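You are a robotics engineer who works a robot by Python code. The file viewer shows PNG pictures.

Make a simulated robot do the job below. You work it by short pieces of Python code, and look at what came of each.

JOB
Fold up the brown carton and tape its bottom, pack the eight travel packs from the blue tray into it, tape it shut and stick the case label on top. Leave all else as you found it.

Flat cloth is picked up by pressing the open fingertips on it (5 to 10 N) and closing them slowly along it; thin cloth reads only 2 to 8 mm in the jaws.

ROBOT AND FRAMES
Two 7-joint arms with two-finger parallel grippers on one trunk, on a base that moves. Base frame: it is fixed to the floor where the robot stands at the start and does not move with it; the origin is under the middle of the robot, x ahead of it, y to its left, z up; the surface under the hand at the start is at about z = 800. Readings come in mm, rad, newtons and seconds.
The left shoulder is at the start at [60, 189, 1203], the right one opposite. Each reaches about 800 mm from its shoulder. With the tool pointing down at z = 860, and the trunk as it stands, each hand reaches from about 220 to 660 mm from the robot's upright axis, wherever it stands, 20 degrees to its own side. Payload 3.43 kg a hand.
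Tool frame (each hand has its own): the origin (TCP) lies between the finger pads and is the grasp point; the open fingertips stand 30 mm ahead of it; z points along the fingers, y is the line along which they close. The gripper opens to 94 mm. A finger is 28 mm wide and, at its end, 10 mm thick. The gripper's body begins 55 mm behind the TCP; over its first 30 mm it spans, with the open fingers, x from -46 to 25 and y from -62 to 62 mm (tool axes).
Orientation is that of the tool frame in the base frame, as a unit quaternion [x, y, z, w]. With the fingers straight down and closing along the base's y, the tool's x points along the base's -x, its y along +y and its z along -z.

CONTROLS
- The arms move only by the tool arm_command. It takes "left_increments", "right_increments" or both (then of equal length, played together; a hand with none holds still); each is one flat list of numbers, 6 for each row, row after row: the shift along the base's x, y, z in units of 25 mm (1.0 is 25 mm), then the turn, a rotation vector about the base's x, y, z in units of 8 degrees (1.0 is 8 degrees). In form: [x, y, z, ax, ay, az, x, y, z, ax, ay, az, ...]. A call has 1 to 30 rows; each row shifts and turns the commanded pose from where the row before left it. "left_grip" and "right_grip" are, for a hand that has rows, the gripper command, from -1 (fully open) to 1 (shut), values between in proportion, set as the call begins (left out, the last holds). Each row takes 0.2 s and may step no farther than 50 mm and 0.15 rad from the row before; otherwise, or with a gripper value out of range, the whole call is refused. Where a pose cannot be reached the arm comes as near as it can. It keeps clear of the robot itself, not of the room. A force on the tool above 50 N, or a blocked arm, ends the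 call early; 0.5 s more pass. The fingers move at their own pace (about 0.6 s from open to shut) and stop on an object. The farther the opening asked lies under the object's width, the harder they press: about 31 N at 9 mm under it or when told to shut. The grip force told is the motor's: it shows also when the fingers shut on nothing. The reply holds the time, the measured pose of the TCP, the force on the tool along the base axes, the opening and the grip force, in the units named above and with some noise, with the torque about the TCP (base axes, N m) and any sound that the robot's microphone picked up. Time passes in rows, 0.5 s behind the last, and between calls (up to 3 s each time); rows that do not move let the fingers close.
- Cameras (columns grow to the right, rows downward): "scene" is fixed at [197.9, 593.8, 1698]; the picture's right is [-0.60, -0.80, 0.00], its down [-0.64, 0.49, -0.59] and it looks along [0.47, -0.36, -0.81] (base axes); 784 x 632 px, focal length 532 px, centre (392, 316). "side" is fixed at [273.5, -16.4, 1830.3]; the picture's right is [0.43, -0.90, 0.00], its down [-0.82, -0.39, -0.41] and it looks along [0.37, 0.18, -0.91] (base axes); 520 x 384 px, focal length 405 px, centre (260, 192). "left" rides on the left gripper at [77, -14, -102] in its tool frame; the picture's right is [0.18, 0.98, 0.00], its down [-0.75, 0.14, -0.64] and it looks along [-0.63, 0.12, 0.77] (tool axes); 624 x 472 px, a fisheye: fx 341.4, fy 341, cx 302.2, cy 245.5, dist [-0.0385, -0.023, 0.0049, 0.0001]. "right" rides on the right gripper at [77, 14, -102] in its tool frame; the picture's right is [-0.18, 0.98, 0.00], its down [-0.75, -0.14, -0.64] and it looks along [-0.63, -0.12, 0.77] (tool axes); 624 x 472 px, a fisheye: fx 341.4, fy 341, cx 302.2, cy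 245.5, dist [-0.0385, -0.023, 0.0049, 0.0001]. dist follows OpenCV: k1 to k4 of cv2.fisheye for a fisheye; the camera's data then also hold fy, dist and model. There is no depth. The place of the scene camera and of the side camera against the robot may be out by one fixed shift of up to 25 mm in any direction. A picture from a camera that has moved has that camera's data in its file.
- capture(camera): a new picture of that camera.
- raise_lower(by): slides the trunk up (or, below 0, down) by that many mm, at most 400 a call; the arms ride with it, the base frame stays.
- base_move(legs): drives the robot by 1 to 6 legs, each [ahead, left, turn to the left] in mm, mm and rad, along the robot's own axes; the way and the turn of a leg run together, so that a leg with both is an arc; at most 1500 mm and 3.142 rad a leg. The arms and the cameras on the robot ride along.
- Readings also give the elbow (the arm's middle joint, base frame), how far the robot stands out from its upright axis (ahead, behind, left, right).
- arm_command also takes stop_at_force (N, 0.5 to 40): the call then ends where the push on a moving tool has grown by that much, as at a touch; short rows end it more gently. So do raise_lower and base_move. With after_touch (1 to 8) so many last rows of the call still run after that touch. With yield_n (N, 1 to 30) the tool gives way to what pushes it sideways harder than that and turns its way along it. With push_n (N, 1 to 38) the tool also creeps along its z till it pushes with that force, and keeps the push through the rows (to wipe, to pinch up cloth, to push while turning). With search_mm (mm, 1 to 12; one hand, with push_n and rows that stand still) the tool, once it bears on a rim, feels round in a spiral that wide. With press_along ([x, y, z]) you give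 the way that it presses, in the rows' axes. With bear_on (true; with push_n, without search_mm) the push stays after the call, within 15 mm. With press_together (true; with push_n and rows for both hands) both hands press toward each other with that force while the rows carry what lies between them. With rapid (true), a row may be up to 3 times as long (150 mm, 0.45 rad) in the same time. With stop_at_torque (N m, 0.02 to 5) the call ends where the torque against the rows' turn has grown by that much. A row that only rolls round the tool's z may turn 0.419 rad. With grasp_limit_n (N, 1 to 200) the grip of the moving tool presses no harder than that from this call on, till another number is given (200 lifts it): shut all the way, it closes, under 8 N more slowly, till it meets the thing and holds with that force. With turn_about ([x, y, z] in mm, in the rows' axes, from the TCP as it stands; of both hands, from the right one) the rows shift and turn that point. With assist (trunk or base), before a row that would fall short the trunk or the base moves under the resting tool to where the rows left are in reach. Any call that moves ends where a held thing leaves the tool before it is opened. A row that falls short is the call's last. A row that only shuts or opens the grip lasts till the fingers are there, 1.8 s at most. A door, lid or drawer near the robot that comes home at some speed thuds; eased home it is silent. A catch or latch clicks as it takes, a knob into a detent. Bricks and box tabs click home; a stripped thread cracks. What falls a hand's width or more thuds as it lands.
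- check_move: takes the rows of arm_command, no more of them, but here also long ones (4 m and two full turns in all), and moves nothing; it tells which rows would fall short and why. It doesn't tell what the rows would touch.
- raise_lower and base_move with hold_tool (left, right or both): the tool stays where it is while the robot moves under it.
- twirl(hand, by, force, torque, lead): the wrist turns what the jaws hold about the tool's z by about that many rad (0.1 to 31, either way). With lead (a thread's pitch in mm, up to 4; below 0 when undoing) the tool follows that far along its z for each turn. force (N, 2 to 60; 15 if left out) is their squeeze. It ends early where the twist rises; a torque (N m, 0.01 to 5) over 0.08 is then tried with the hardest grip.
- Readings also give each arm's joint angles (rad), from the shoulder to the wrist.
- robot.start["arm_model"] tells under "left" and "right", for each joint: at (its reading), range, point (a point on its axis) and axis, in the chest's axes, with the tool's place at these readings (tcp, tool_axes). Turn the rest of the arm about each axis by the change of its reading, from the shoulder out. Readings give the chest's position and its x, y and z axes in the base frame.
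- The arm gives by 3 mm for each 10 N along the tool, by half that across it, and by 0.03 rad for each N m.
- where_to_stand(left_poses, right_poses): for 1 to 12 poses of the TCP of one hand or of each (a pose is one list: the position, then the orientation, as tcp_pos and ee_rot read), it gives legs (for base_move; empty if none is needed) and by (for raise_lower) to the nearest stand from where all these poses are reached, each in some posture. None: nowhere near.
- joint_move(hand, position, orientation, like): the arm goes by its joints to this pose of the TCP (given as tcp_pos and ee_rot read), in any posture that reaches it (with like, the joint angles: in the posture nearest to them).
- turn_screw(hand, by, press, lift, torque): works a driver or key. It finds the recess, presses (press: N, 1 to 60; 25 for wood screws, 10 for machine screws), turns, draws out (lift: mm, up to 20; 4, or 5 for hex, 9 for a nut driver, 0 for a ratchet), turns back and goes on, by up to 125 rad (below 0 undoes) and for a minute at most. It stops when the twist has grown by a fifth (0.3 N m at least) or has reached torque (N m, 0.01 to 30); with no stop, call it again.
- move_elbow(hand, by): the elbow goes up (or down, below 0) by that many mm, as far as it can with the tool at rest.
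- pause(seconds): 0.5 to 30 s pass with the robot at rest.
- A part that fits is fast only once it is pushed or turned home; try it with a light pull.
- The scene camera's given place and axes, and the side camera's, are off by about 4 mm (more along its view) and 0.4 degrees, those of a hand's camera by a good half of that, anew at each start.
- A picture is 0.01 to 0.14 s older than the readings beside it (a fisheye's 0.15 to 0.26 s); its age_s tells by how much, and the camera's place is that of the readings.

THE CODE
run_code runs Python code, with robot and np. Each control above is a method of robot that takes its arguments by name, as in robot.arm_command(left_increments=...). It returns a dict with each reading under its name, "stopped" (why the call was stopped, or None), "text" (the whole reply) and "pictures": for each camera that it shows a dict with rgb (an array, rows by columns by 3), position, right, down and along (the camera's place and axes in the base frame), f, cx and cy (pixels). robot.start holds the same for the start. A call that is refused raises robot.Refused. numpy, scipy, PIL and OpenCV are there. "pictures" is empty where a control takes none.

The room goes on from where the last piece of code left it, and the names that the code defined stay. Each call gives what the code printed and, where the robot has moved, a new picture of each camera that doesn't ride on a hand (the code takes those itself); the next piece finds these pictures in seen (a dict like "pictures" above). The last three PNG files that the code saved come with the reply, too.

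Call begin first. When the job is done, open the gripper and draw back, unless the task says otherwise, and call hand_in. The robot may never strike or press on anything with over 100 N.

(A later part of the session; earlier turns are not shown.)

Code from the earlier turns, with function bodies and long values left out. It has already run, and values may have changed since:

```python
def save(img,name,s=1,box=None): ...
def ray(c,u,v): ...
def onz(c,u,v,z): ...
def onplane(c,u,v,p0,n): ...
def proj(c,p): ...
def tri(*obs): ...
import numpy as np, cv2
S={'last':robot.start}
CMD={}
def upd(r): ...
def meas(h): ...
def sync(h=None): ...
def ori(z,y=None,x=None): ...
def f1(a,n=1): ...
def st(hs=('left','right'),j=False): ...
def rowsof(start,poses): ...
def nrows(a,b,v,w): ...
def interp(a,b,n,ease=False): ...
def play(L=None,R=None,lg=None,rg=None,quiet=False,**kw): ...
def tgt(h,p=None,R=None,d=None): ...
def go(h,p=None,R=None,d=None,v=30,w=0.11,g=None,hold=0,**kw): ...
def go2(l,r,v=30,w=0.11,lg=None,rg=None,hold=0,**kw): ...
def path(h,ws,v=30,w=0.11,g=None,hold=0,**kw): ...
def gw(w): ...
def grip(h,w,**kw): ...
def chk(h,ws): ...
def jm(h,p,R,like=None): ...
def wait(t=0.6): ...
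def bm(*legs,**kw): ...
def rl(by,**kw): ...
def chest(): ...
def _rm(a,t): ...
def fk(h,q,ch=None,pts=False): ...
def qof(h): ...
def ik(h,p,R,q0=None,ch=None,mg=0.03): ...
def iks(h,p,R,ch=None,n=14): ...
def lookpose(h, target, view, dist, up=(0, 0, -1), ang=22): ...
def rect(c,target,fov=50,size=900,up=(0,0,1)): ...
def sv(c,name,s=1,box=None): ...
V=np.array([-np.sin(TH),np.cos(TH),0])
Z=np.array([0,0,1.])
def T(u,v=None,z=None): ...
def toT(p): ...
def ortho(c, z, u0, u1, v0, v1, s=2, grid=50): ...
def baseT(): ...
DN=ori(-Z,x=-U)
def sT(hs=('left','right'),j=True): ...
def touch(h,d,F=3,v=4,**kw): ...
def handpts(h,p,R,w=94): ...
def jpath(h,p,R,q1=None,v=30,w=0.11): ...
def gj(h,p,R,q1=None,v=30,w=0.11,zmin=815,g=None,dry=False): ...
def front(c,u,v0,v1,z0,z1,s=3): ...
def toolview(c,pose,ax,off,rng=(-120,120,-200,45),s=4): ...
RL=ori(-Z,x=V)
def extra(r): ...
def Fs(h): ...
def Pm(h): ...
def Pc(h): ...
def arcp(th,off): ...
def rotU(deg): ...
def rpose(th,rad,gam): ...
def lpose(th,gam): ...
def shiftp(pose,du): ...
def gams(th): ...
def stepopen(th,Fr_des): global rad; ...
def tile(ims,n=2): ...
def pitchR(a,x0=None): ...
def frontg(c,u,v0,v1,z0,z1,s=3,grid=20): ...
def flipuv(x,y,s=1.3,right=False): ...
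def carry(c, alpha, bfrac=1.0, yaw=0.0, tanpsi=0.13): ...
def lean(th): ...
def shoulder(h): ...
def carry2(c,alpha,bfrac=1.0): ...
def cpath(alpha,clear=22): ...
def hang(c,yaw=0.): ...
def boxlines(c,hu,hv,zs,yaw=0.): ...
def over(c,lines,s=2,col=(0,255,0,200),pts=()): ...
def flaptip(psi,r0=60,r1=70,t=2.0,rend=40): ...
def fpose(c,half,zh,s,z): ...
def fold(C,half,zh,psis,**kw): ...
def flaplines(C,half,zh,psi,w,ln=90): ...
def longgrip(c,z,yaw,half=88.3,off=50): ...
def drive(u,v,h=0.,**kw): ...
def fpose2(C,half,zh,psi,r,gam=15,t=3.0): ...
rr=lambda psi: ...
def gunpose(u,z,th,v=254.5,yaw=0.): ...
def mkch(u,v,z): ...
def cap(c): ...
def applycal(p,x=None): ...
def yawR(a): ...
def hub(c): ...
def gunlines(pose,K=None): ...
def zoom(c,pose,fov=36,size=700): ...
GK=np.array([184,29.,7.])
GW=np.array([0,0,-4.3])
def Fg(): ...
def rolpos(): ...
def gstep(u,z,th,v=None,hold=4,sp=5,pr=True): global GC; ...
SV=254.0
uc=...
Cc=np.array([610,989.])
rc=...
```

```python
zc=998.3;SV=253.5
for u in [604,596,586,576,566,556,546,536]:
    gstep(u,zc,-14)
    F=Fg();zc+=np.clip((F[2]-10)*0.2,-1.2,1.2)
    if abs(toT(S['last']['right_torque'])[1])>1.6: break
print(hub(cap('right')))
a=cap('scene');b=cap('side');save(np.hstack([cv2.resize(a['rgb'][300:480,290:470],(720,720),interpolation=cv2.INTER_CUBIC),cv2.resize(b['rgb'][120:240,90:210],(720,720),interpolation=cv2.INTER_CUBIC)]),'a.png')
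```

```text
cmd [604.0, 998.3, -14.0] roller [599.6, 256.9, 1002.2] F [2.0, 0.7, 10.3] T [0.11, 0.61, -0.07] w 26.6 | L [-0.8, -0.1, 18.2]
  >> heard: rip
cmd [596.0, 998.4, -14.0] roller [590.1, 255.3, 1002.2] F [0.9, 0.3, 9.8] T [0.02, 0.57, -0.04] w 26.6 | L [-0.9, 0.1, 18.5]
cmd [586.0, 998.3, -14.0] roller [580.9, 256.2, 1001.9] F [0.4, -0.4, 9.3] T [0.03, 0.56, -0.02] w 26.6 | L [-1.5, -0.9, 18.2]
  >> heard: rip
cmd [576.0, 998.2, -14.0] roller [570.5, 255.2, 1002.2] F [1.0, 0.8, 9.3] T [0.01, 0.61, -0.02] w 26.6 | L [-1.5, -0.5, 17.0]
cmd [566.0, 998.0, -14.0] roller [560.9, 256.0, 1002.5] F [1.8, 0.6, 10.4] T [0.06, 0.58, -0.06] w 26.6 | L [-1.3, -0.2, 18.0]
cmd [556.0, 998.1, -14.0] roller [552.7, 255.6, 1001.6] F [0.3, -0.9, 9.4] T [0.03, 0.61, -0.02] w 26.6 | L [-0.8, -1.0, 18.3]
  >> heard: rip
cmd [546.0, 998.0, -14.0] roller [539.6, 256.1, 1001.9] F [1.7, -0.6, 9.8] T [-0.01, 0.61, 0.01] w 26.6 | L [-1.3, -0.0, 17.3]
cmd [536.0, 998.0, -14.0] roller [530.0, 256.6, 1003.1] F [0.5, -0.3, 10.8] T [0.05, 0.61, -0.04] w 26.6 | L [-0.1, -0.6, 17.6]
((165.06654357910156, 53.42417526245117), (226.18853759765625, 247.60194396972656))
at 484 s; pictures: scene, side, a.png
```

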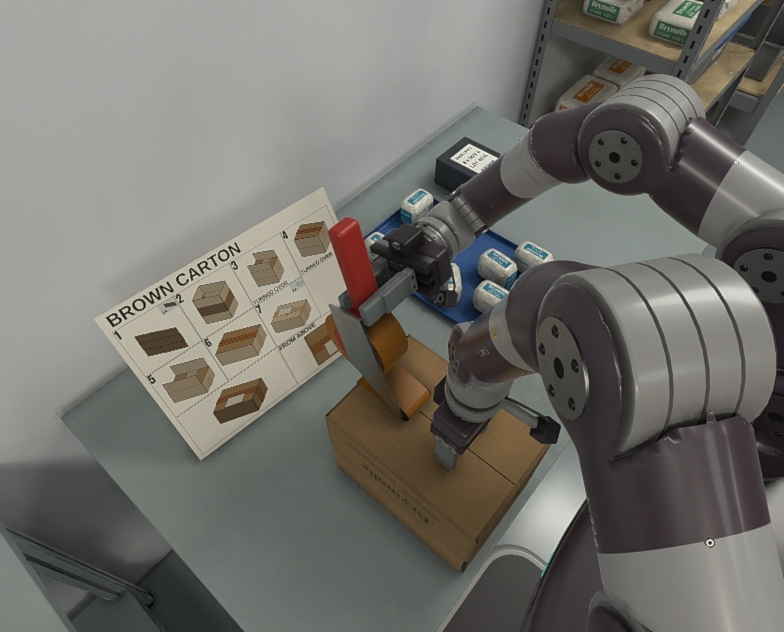

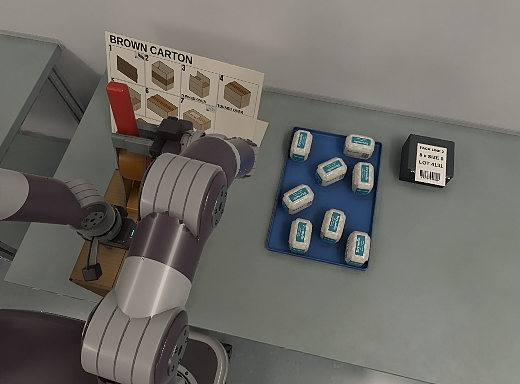

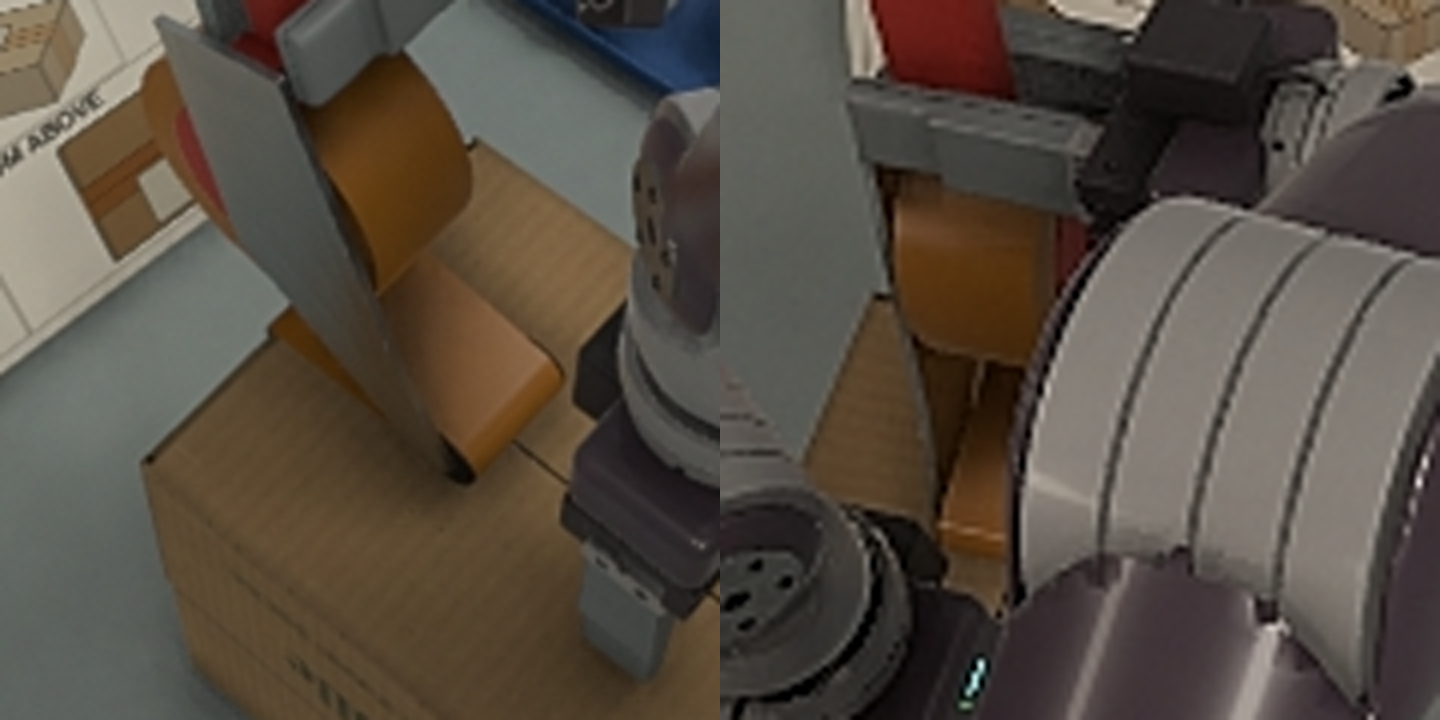

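```python
def holdpose(u,vc,z,gam=25):
    R=rotU(-gam)*RL;return T(u,vc,z)-R.apply([14,0,30]),R
for bu in(125,-50,-80):
    print(bu,ik('left',*holdpose(425,321,993),np.array([-0.3,0.3,0.5,1.8,0.5,0.6,-1.7]),mkch(bu,255,1233)))
gstep(536,zc-0.8,-14)
go('left',d=Z*10,v=2,hold=3);print(f1(Fs('left')),f1(Fg()))
go('left',d=Z*25,v=8,hold=3);print(f1(Fs('left')),f1(Fg()))
go('left',T(415,350,1075),DN,v=15)
p,R=holdpose(425,321,1020);go('left',p+V*15,R,v=15,g=gw(70));go('left',p,R,v=10,hold=3);sT()
cl=cap('left');sv(cl,'l.png',2)
```

```text
125 (array([-0.1, -0.2,  1.1,  1.9,  1. ,  0.5, -2.4]), np.float64(0.0013834659465572178))
-50 (array([-0.1,  0.5,  0.5,  1.5,  0.7,  0.7, -2.1]), np.float64(0.0004032674126993756))
-80 (array([-0.1,  0.7,  0.4,  1.4,  0.7,  0.7, -2. ]), np.float64(0.000396131232042879))
cmd [536.0, 997.3, -14.0] roller [530.0, 256.6, 1003.1] F [1.2, 0.3, 10.0] T [0.04, 0.63, -0.02] w 26.6 | L [-0.3, -0.6, 16.6]
[-0.9, 0.2, 0.7] [0.4, 0.2, 10.1]
[0.6, -0.7, -0.2] [0.9, 0.4, 9.8]
  >> heard: rip
L uvz [426.0, 320.7, 1054.1] err [1.0, -0.3, 1.0] 0.2deg F [0.4, -0.5, -0.5] T [-0.03, 0.01, -0.02] w 70.2 g 0.0 q [-0.16, -0.13, 0.78, 2.09, 0.95, 0.54, -2.27]
R uvz [607.2, 248.6, 1171.8] err [-1.4, 2.1, 3.0] 1.3deg F [1.0, -0.6, 5.8] T [0.01, 0.68, -0.01] w 26.7 g 30.7 q [0.06, 0.56, 0.61, 1.40, -1.62, -1.61, 0.84]
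at 495 s; pictures: scene, side, l.png
```

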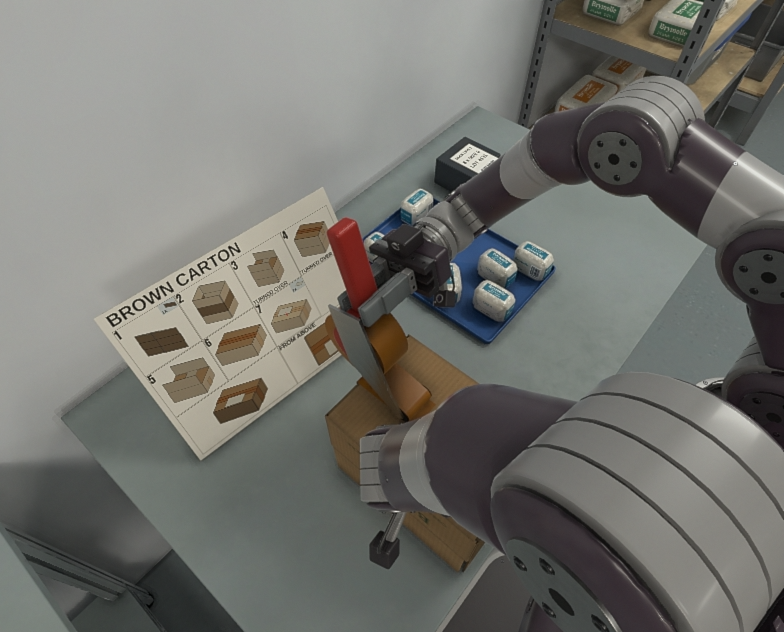

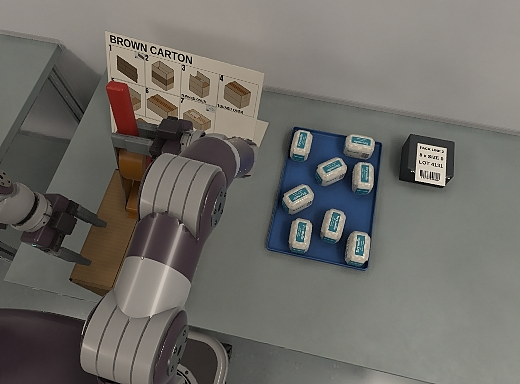

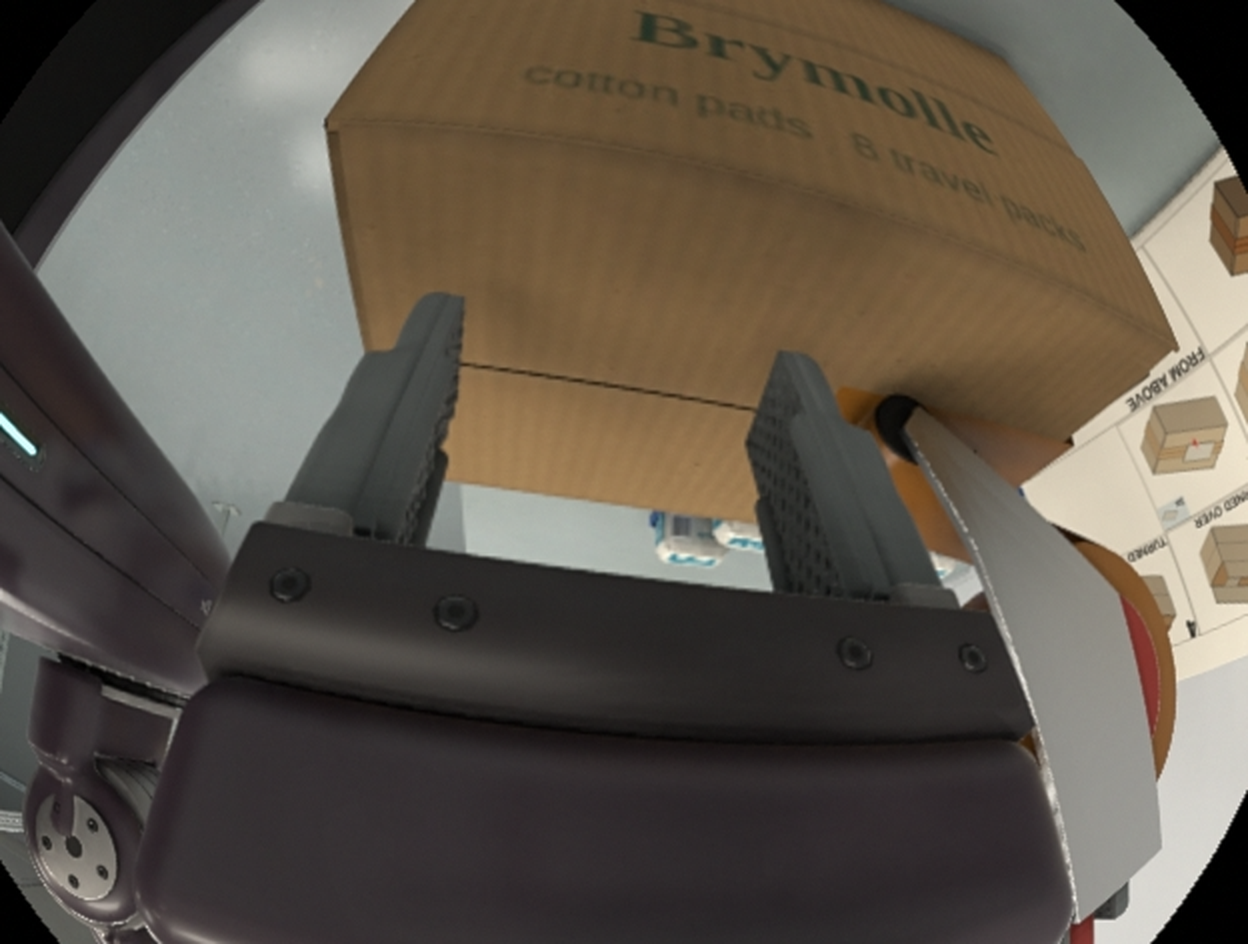

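```python
for uv in[(100,260),(60,200),(20,140),(115,290)]: print('torso',toT(onplane(cl,*uv,T(0,255,0),V))-[baseT()[0],0,0])
save(ortho(cl,992,340,640,160,370,3,20),'a.png')
for z in [1000,995,992,990.5,989.5,988.5]:
    go('left',*holdpose(425,321,z),v=4,hold=3);print(z,f1(Fs('left')),f1(Fg()))
    if Fs('left')[2]>11: break
zl=z
for u in [526,511,496,481,466,451,436]:
    gstep(u,zc,-14,sp=6)
    F=Fg();zc+=np.clip((F[2]-10)*0.2,-1.2,1.2)
    if abs(toT(S['last']['right_torque'])[1])>1.6: break
cl=cap('left');sv(cl,'l.png',2)
```

```text
torso [ 188.9  255.  1055.5]
torso [ 139.6  255.  1019.3]
torso [ 54.6 255.  965.6]
torso [ 204.3  255.  1071.4]
1000 [0.2, 1.2, 0.4] [0.7, -0.4, 10.0]
995 [-0.3, 0.1, -0.2] [0.3, 0.1, 10.5]
992 [-0.3, 0.5, 4.5] [0.6, 0.4, 10.5]
990.5 [-2.9, -0.1, 8.7] [1.3, 0.7, 9.7]
989.5 [-2.8, -0.4, 12.9] [0.3, 0.5, 9.9]
  >> heard: rip
cmd [526.0, 998.1, -14.0] roller [522.8, 257.3, 1001.1] F [0.1, -0.4, 8.2] T [0.03, 0.58, -0.01] w 26.7 | L [-3.4, -0.8, 12.5]
  >> heard: rip
cmd [511.0, 997.8, -14.0] roller [506.4, 255.9, 1001.9] F [0.9, 0.5, 8.5] T [0.02, 0.51, 0.00] w 26.7 | L [-2.7, -0.1, 11.9]
cmd [496.0, 997.5, -14.0] roller [490.4, 256.5, 1000.8] F [0.8, -0.1, 8.7] T [0.03, 0.53, 0.00] w 26.7 | L [-2.8, 0.3, 11.8]
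  >> heard: rip
cmd [481.0, 997.2, -14.0] roller [475.2, 255.8, 1001.7] F [1.2, 0.5, 11.7] T [0.05, 0.72, -0.01] w 26.7 | L [-1.6, 0.8, 11.1]
  >> heard: rip
cmd [466.0, 997.5, -14.0] roller [461.2, 256.6, 999.9] F [0.0, 0.2, 9.0] T [0.03, 0.67, 0.02] w 26.7 | L [-1.7, 0.3, 11.7]
cmd [451.0, 997.3, -14.0] roller [443.9, 256.4, 1001.7] F [0.4, -0.2, 11.8] T [0.01, 0.67, 0.01] w 26.7 | L [-1.6, -0.2, 11.8]
  >> heard: rip
cmd [436.0, 997.7, -14.0] roller [429.3, 256.5, 1002.4] F [2.2, -0.5, 10.6] T [0.01, 0.63, -0.03] w 26.7 | L [-1.8, 0.1, 11.5]
at 511 s; pictures: scene, side, a.png, l.png
```

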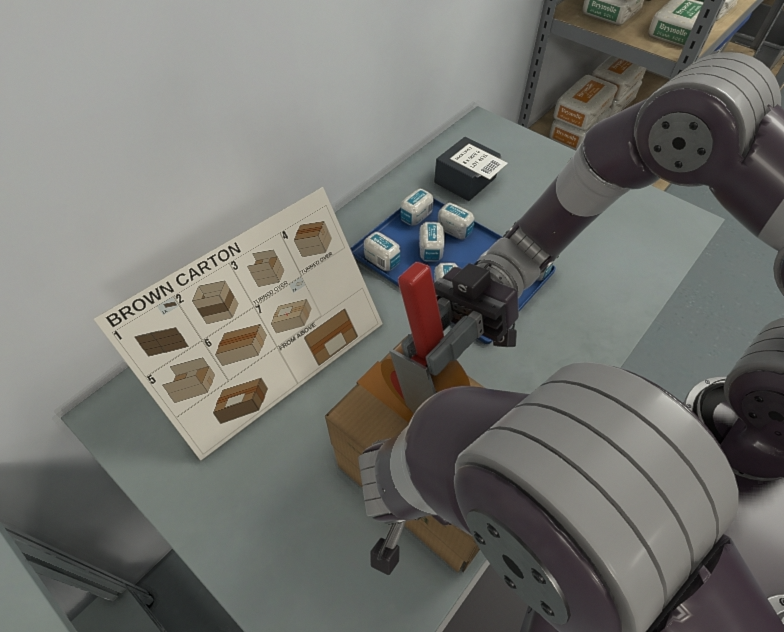

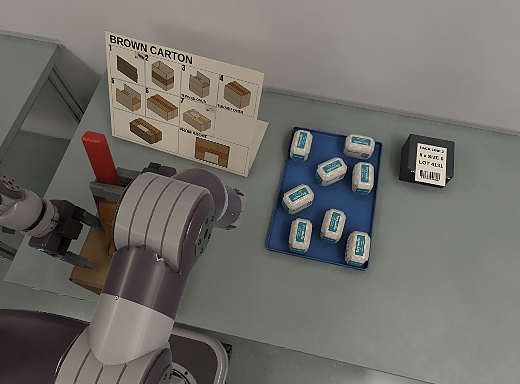

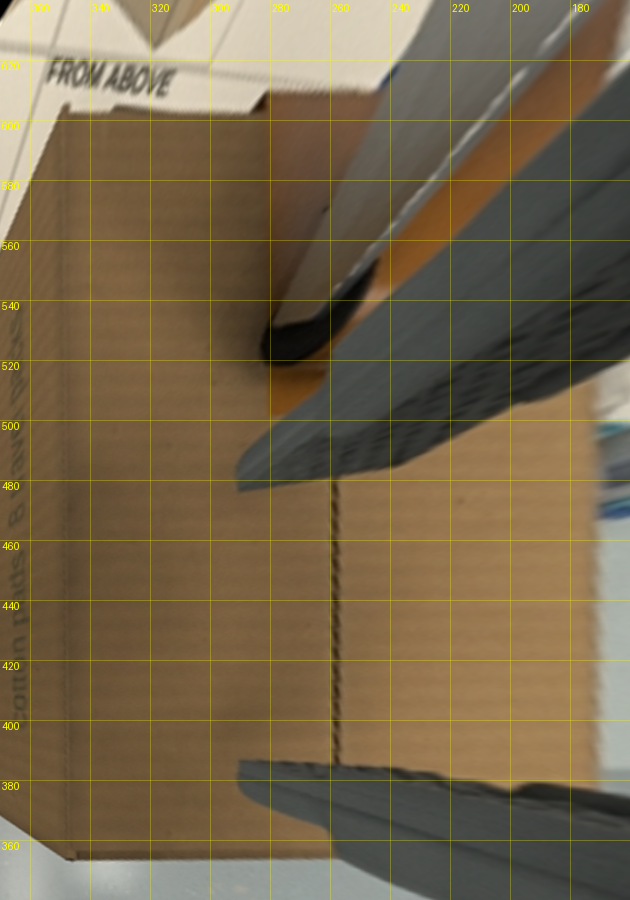

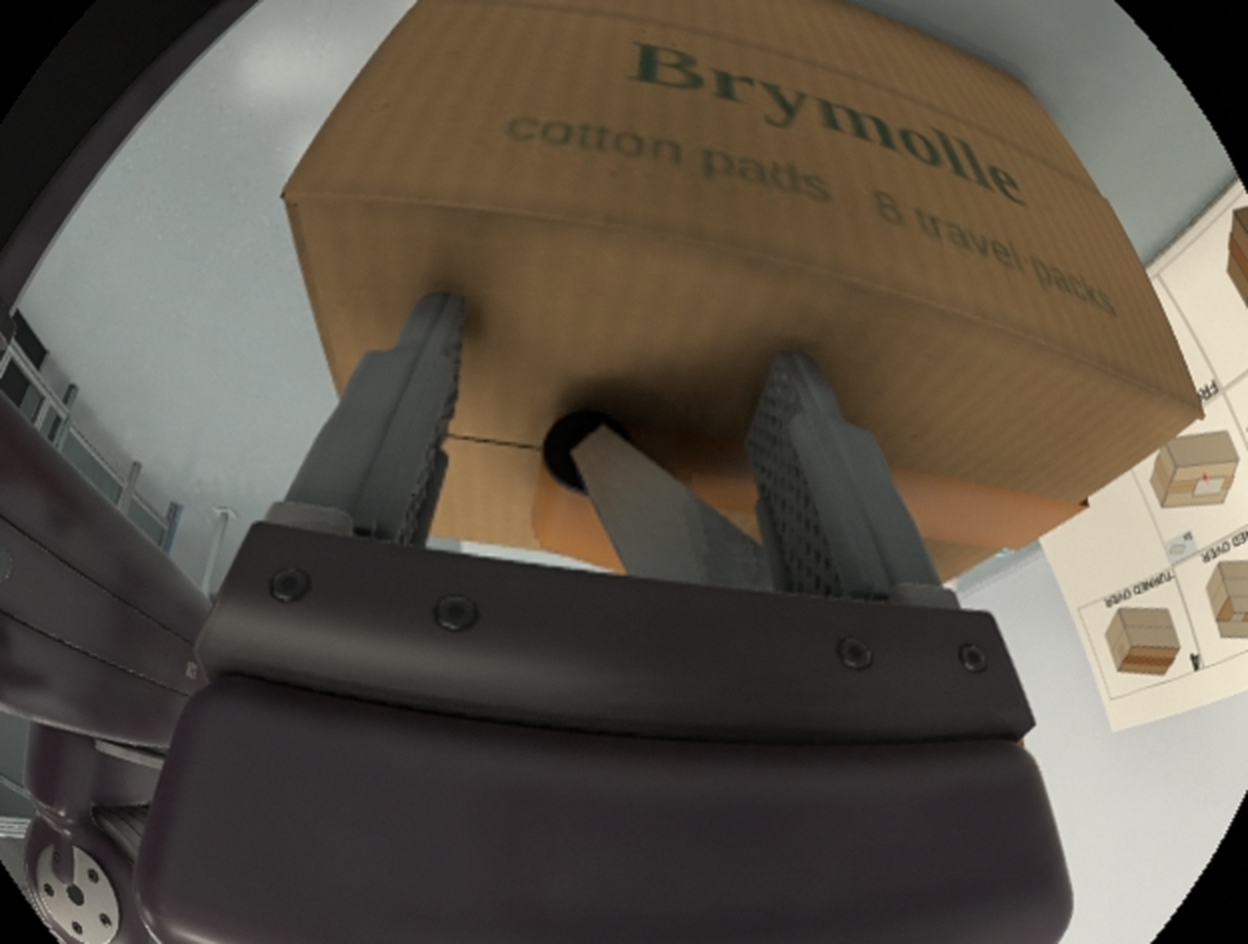

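```python
print(ik('left',*holdpose(425,321,993),qof('left'),mkch(-135,255,1233)))
drive(-20,baseT()[1],baseT()[2],hold_tool='both');wait(0.8);sT();print(f1(rolpos()),f1(Fg()))
```

```text
(array([-0.1,  0.8,  0.4,  1.1,  0.6,  0.9, -1.9]), np.float64(0.001565933879608338))
baseT [-20.771, 258.835, 0.007]
L uvz [425.5, 322.1, 1026.1] err [0.5, 1.1, 3.5] 0.1deg F [1.0, 0.9, 1.7] T [0.02, -0.02, 0.00] w 70.0 g 0.0 q [-0.10, 0.37, 0.62, 1.57, 0.74, 0.68, -2.08]
R uvz [507.8, 249.8, 1170.9] err [-0.9, 3.3, 1.7] 1.7deg F [-0.2, 0.4, -2.6] T [0.06, 0.23, 0.00] w 26.6 g 30.3 q [0.05, 0.71, 0.51, 1.22, -1.61, -1.61, 0.97]
[430.0, 256.8, 1001.6] [-0.2, 0.4, 1.7]
at 515 s; pictures: scene, side
```

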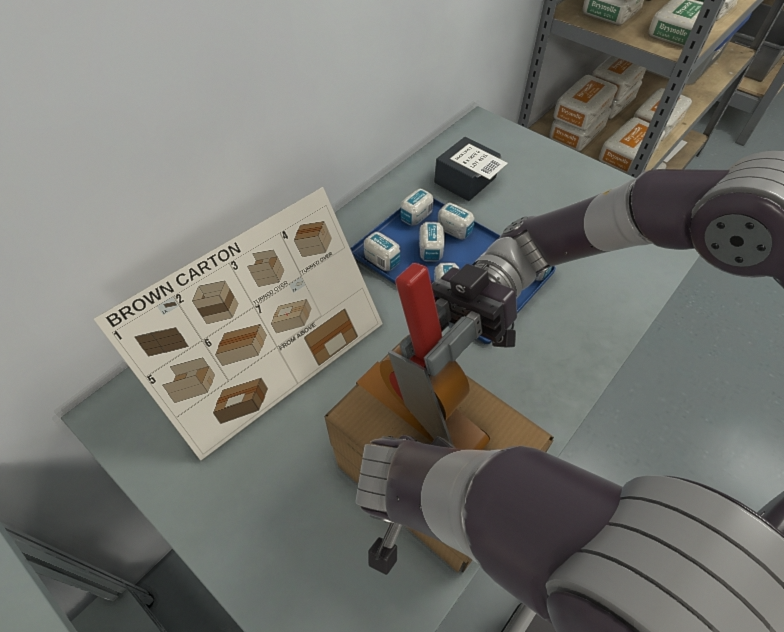

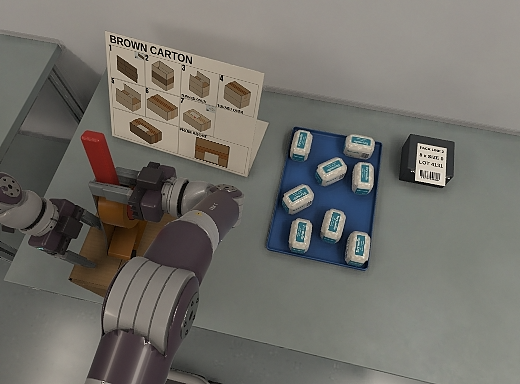

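```python
sync()
def pressL(Fz=12,n=8):
    for i in range(n):
        F=Fs('left')[2]
        if abs(F-Fz)<1.8 and i>0: break
        go('left',d=Z*np.clip((F-Fz)*0.28,-2.5,2.5),hold=3)
    print('L',f1(Pm('left')),f1(Fs('left')))
pressL()
zc=998.5;SV=254.5
for u,th in [(433,-14),(425,-14),(410,-13),(395,-12),(380,-11),(368,-10)]:
    gstep(u,zc,th,sp=6)
    F=Fg();zc+=np.clip((F[2]-10)*0.2,-1.2,1.2)
    if abs(toT(S['last']['right_torque'])[1])>1.6: break
cl=cap('left');sv(cl,'l.png',2)
```

```text
L [425.4, 322.2, 1025.8] [-0.4, -1.0, 12.6]
cmd [433.0, 998.5, -14.0] roller [429.4, 255.3, 1002.1] F [-0.8, 0.1, 9.1] T [0.01, 0.80, -0.04] w 26.6 | L [-0.6, -0.1, 12.3]
cmd [425.0, 998.3, -14.0] roller [423.1, 253.8, 1001.9] F [1.4, -0.5, 9.0] T [0.03, 0.53, -0.02] w 26.6 | L [-0.9, -0.5, 12.7]
  >> heard: rip
cmd [410.0, 998.1, -13.0] roller [408.6, 255.2, 1000.6] F [1.3, 1.0, 10.1] T [0.04, 0.60, -0.03] w 26.6 | L [-0.5, -0.6, 12.6]
  >> heard: rip
cmd [395.0, 998.1, -12.0] roller [391.1, 254.8, 1002.4] F [0.8, -0.9, 10.6] T [0.05, 0.64, -0.01] w 26.6 | L [-0.7, -0.7, 10.7]
  >> heard: rip
cmd [380.0, 998.3, -11.0] roller [376.4, 254.6, 1002.1] F [0.4, 0.1, 13.1] T [-0.01, 0.69, 0.03] w 26.6 | L [-2.3, -0.7, 12.9]
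cmd [368.0, 998.9, -10.0] roller [365.8, 255.0, 1002.1] F [0.9, 0.2, 8.6] T [0.13, 0.51, -0.06] w 26.6 | L [-0.7, 0.2, 13.2]
at 527 s; pictures: scene, side, l.png
```

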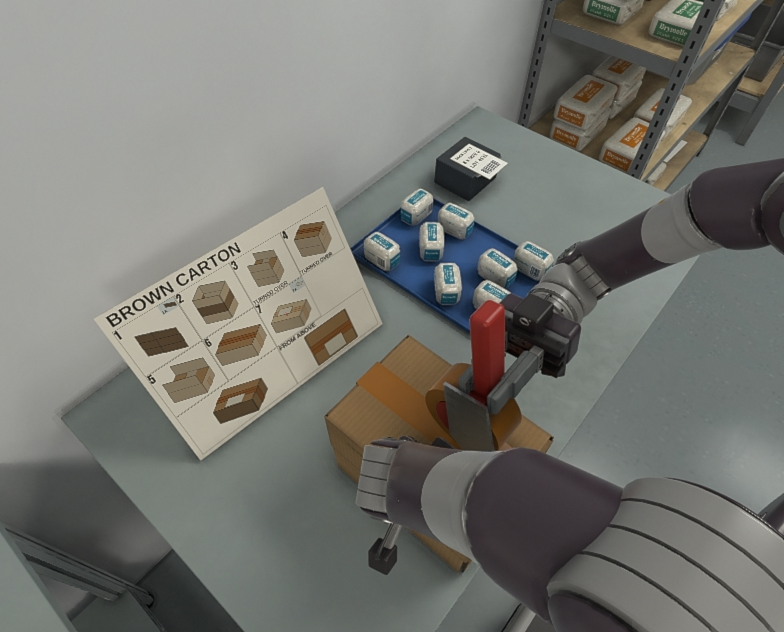

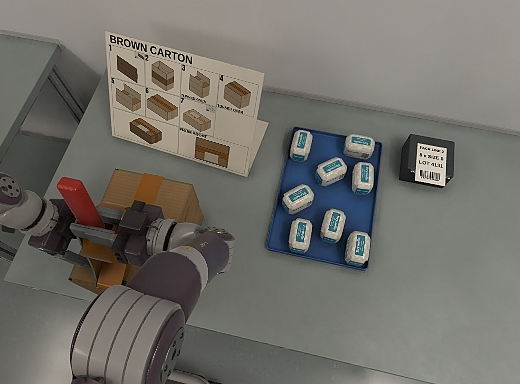

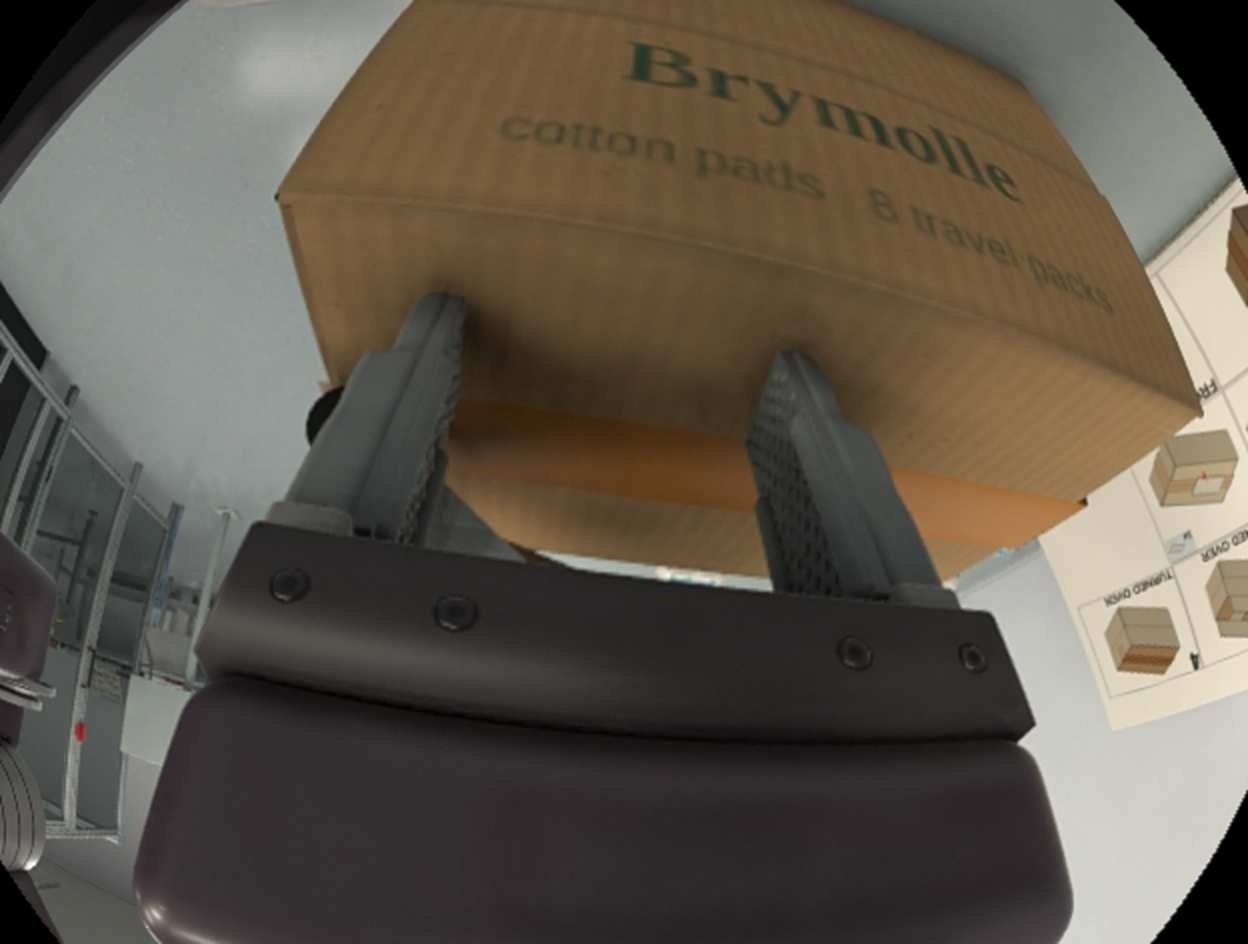

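```python
drive(-135,baseT()[1],baseT()[2],hold_tool='both');wait(0.8);sync();print(f1(rolpos()),f1(Fg()))
pressL(13)
zc=1000.0
for u,th in [(366,-10),(365,0),(364,10),(363,20),(362,30)]:
    gstep(u,zc,th,sp=12)
    F=Fg();zc+=np.clip((F[2]-6)*0.25,-1.5,1.5)
    if abs(toT(S['last']['right_torque'])[1])>1.5: break
cl=cap('left');sv(cl,'l.png',2)
```

```text
baseT [-132.188, 256.937, 0.007]
[364.0, 254.9, 1002.5] [0.2, -0.6, 2.8]
L [428.6, 322.5, 1026.2] [-0.5, -0.3, 11.7]
cmd [366.0, 1000.0, -10.0] roller [364.0, 252.5, 1002.5] F [0.6, -1.1, 8.2] T [-0.01, 0.47, 0.01] w 26.6 | L [-1.8, -0.2, 11.0]
cmd [365.0, 1000.5, 0.0] roller [362.1, 253.5, 1003.5] F [-0.1, 0.7, 10.5] T [0.04, 0.53, -0.03] w 26.6 | L [0.5, -1.0, 10.4]
cmd [364.0, 1001.7, 10.0] roller [363.5, 253.9, 1004.7] F [-0.5, 0.3, 8.9] T [0.09, 0.19, 0.01] w 26.6 | L [-0.6, -1.1, 10.5]
cmd [363.0, 1002.4, 20.0] roller [366.0, 254.2, 1005.2] F [0.7, 0.8, 7.4] T [0.04, -0.09, 0.00] w 26.6 | L [0.3, -0.3, 10.3]
cmd [362.0, 1002.8, 30.0] roller [366.3, 253.3, 1006.0] F [-0.9, 0.5, 8.7] T [-0.05, -0.25, -0.01] w 26.6 | L [-0.6, 0.2, 10.1]
at 540 s; pictures: scene, side, l.png
```

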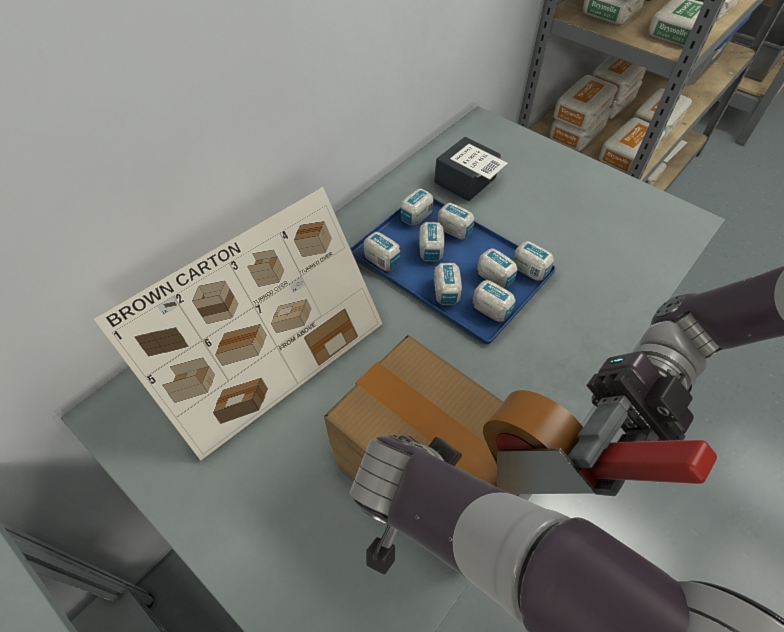

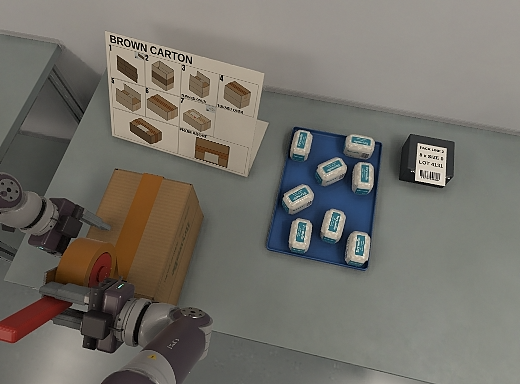

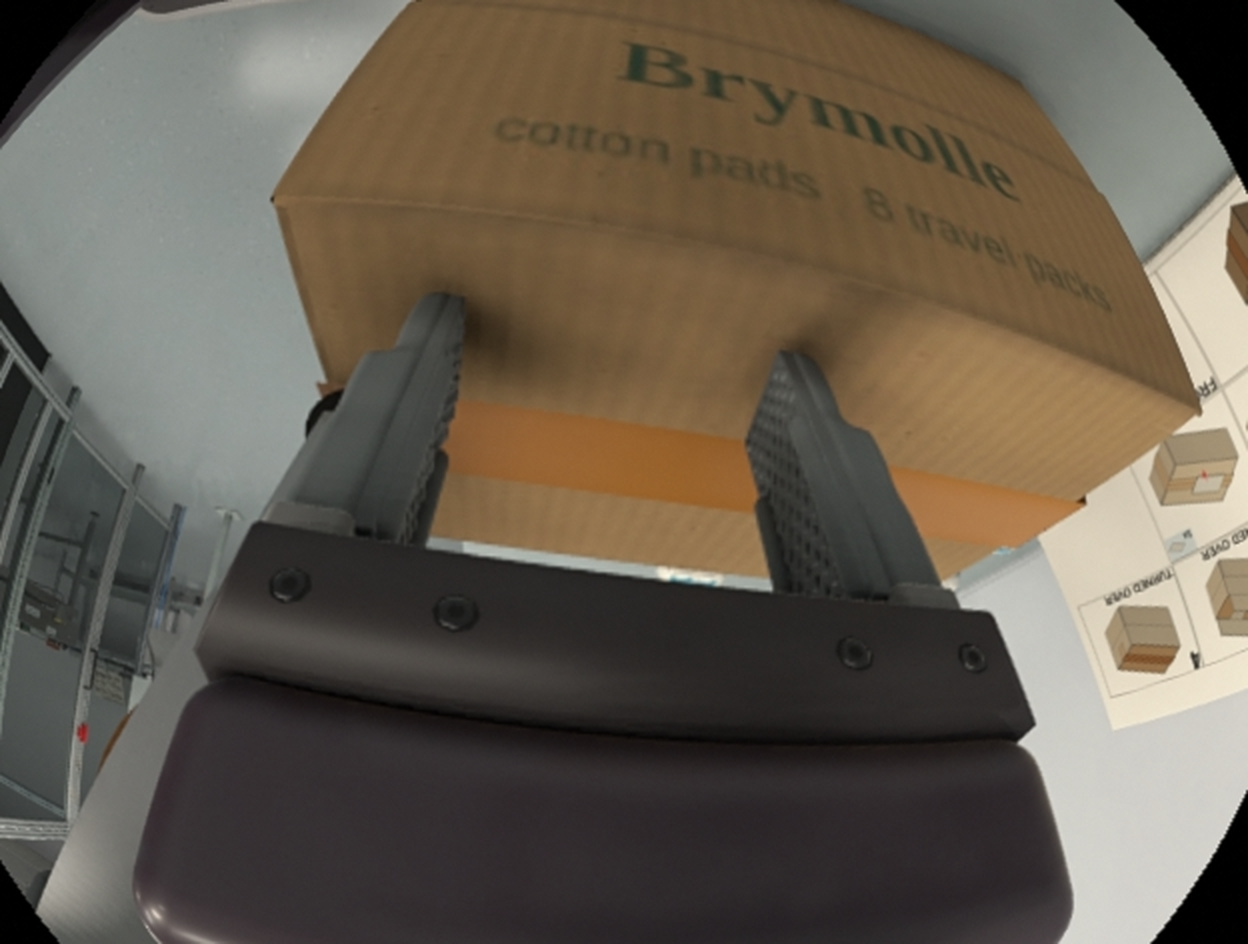

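```python
GK=np.array([183,34.3,7.])
cur=toT(CMD['right'][0]+CMD['right'][1].apply(GK));print('cmd roller',cur,'meas',rolpos())
pressL(14)
Cc=np.array([354.5,988.5]);rc=cur[2]-Cc[1]+0.5
for al,th in [(90,36),(105,42),(120,47),(135,52),(150,56),(165,59),(180,60)]:
    a=np.radians(al);n_=np.array([np.cos(a),np.sin(a)]);P_=Cc+rc*n_
    gstep(P_[0],P_[1],th,sp=10)
    F=Fg();Fn=F[0]*n_[0]+F[2]*n_[1];rc+=np.clip((Fn-5)*0.25,-1.5,1.5)
    if abs(toT(S['last']['right_torque'])[1])>1.6 or np.linalg.norm(F)>14: break
cl=cap('left');sv(cl,'l.png',2)
```

```text
cmd roller [ 356.9  254.5 1001. ] meas [ 361.2  253.3 1004.2]
L [428.5, 322.5, 1026.2] [0.0, 0.1, 13.6]
cmd [354.5, 1001.5, 36.0] roller [355.7, 252.4, 1005.6] F [-0.2, -0.2, 6.6] T [0.00, -0.23, -0.01] w 26.6 | L [-1.3, -0.6, 13.1]
cmd [351.0, 1001.4, 42.0] roller [350.8, 252.5, 1003.8] F [-0.8, -0.9, 6.1] T [-0.04, -0.12, 0.00] w 26.6 | L [-1.0, 0.1, 13.3]
cmd [347.7, 1000.3, 47.0] roller [345.1, 253.4, 1000.0] F [-3.9, -0.1, 4.0] T [-0.03, 0.30, 0.01] w 26.6 | L [-0.5, 0.4, 12.3]
cmd [344.8, 998.2, 52.0] roller [345.8, 253.9, 998.3] F [-0.7, -0.1, -0.1] T [-0.04, 0.26, -0.01] w 26.6 | L [-1.0, -0.9, 13.9]
cmd [343.6, 994.8, 56.0] roller [343.6, 253.3, 997.5] F [-3.6, -1.1, 5.4] T [0.04, 0.02, 0.02] w 26.6 | L [-0.7, -1.0, 12.0]
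cmd [342.1, 991.8, 59.0] roller [343.4, 253.2, 998.1] F [-3.8, -0.3, 7.4] T [-0.05, -0.28, 0.00] w 26.6 | L [1.0, -0.9, 11.6]
cmd [341.5, 988.5, 60.0] roller [342.6, 253.4, 996.5] F [-8.9, -0.5, 12.6] T [0.04, -0.60, -0.01] w 26.6 | L [3.7, -1.1, 9.9]
at 550 s; pictures: scene, side, l.png
```

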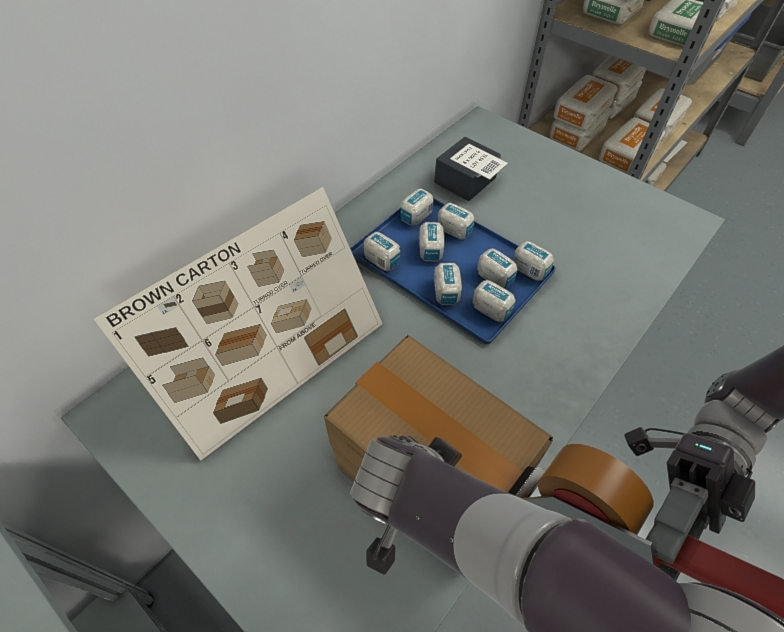

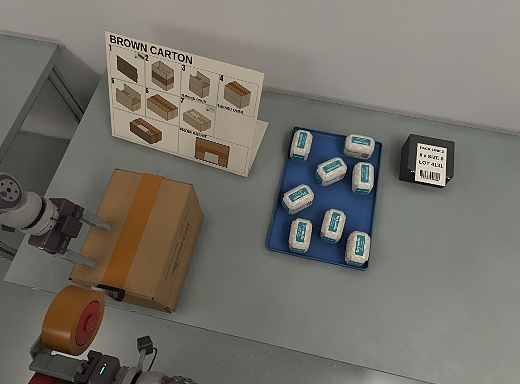

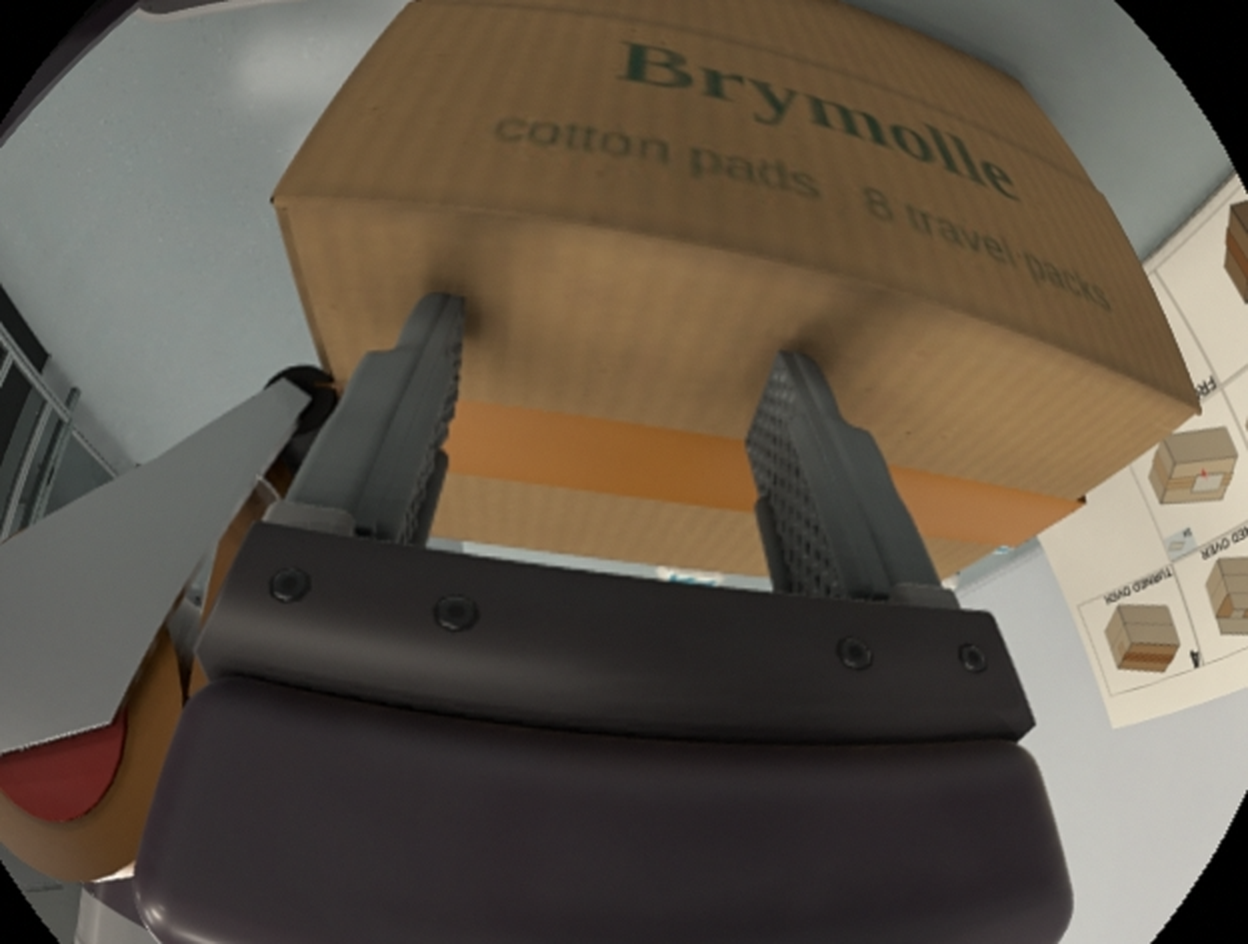

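```python
Cc=np.array([349.6,986.7]);rc=10.0
for al,th in [(135,60),(150,60),(165,60),(180,60)]:
    a=np.radians(al);n_=np.array([np.cos(a),np.sin(a)]);P_=Cc+rc*n_
    gstep(P_[0],P_[1],th,sp=10)
    F=Fg();Fn=F[0]*n_[0]+F[2]*n_[1];rc+=np.clip((Fn-5)*0.2,-1.2,1.5)
uc=Cc[0]-rc
for z in [980,972,964,956,948,941]:
    gstep(uc,z,60)
    F=Fg();uc-=np.clip((-F[0]-5)*0.25,-1.5,1.5)
    if abs(toT(S['last']['right_torque'])[1])>1.6 or np.linalg.norm(F)>14: break
cl=cap('left');sv(cl,'l.png',2)
```

```text
cmd [342.5, 993.8, 60.0] roller [342.5, 252.6, 998.3] F [-2.5, 0.0, 3.8] T [0.01, 0.02, 0.04] w 26.6 | L [-0.6, -0.8, 12.9]
cmd [341.0, 991.6, 60.0] roller [343.6, 254.6, 997.2] F [-3.5, 0.3, 7.1] T [0.04, -0.19, 0.02] w 26.6 | L [1.0, 0.5, 11.2]
cmd [339.7, 989.3, 60.0] roller [342.5, 252.5, 996.1] F [-3.9, -0.4, 8.7] T [-0.01, -0.53, -0.05] w 26.6 | L [0.3, -0.7, 12.3]
cmd [339.2, 986.7, 60.0] roller [341.0, 252.9, 996.4] F [-5.1, -0.1, 11.6] T [0.00, -0.76, 0.01] w 26.6 | L [2.0, -1.2, 11.1]
cmd [339.2, 980.0, 60.0] roller [339.8, 253.7, 992.0] F [-13.5, -1.1, 18.8] T [-0.07, -0.95, -0.01] w 26.7 | L [5.7, -0.0, 9.7]
at 556 s; pictures: scene, side, l.png
```

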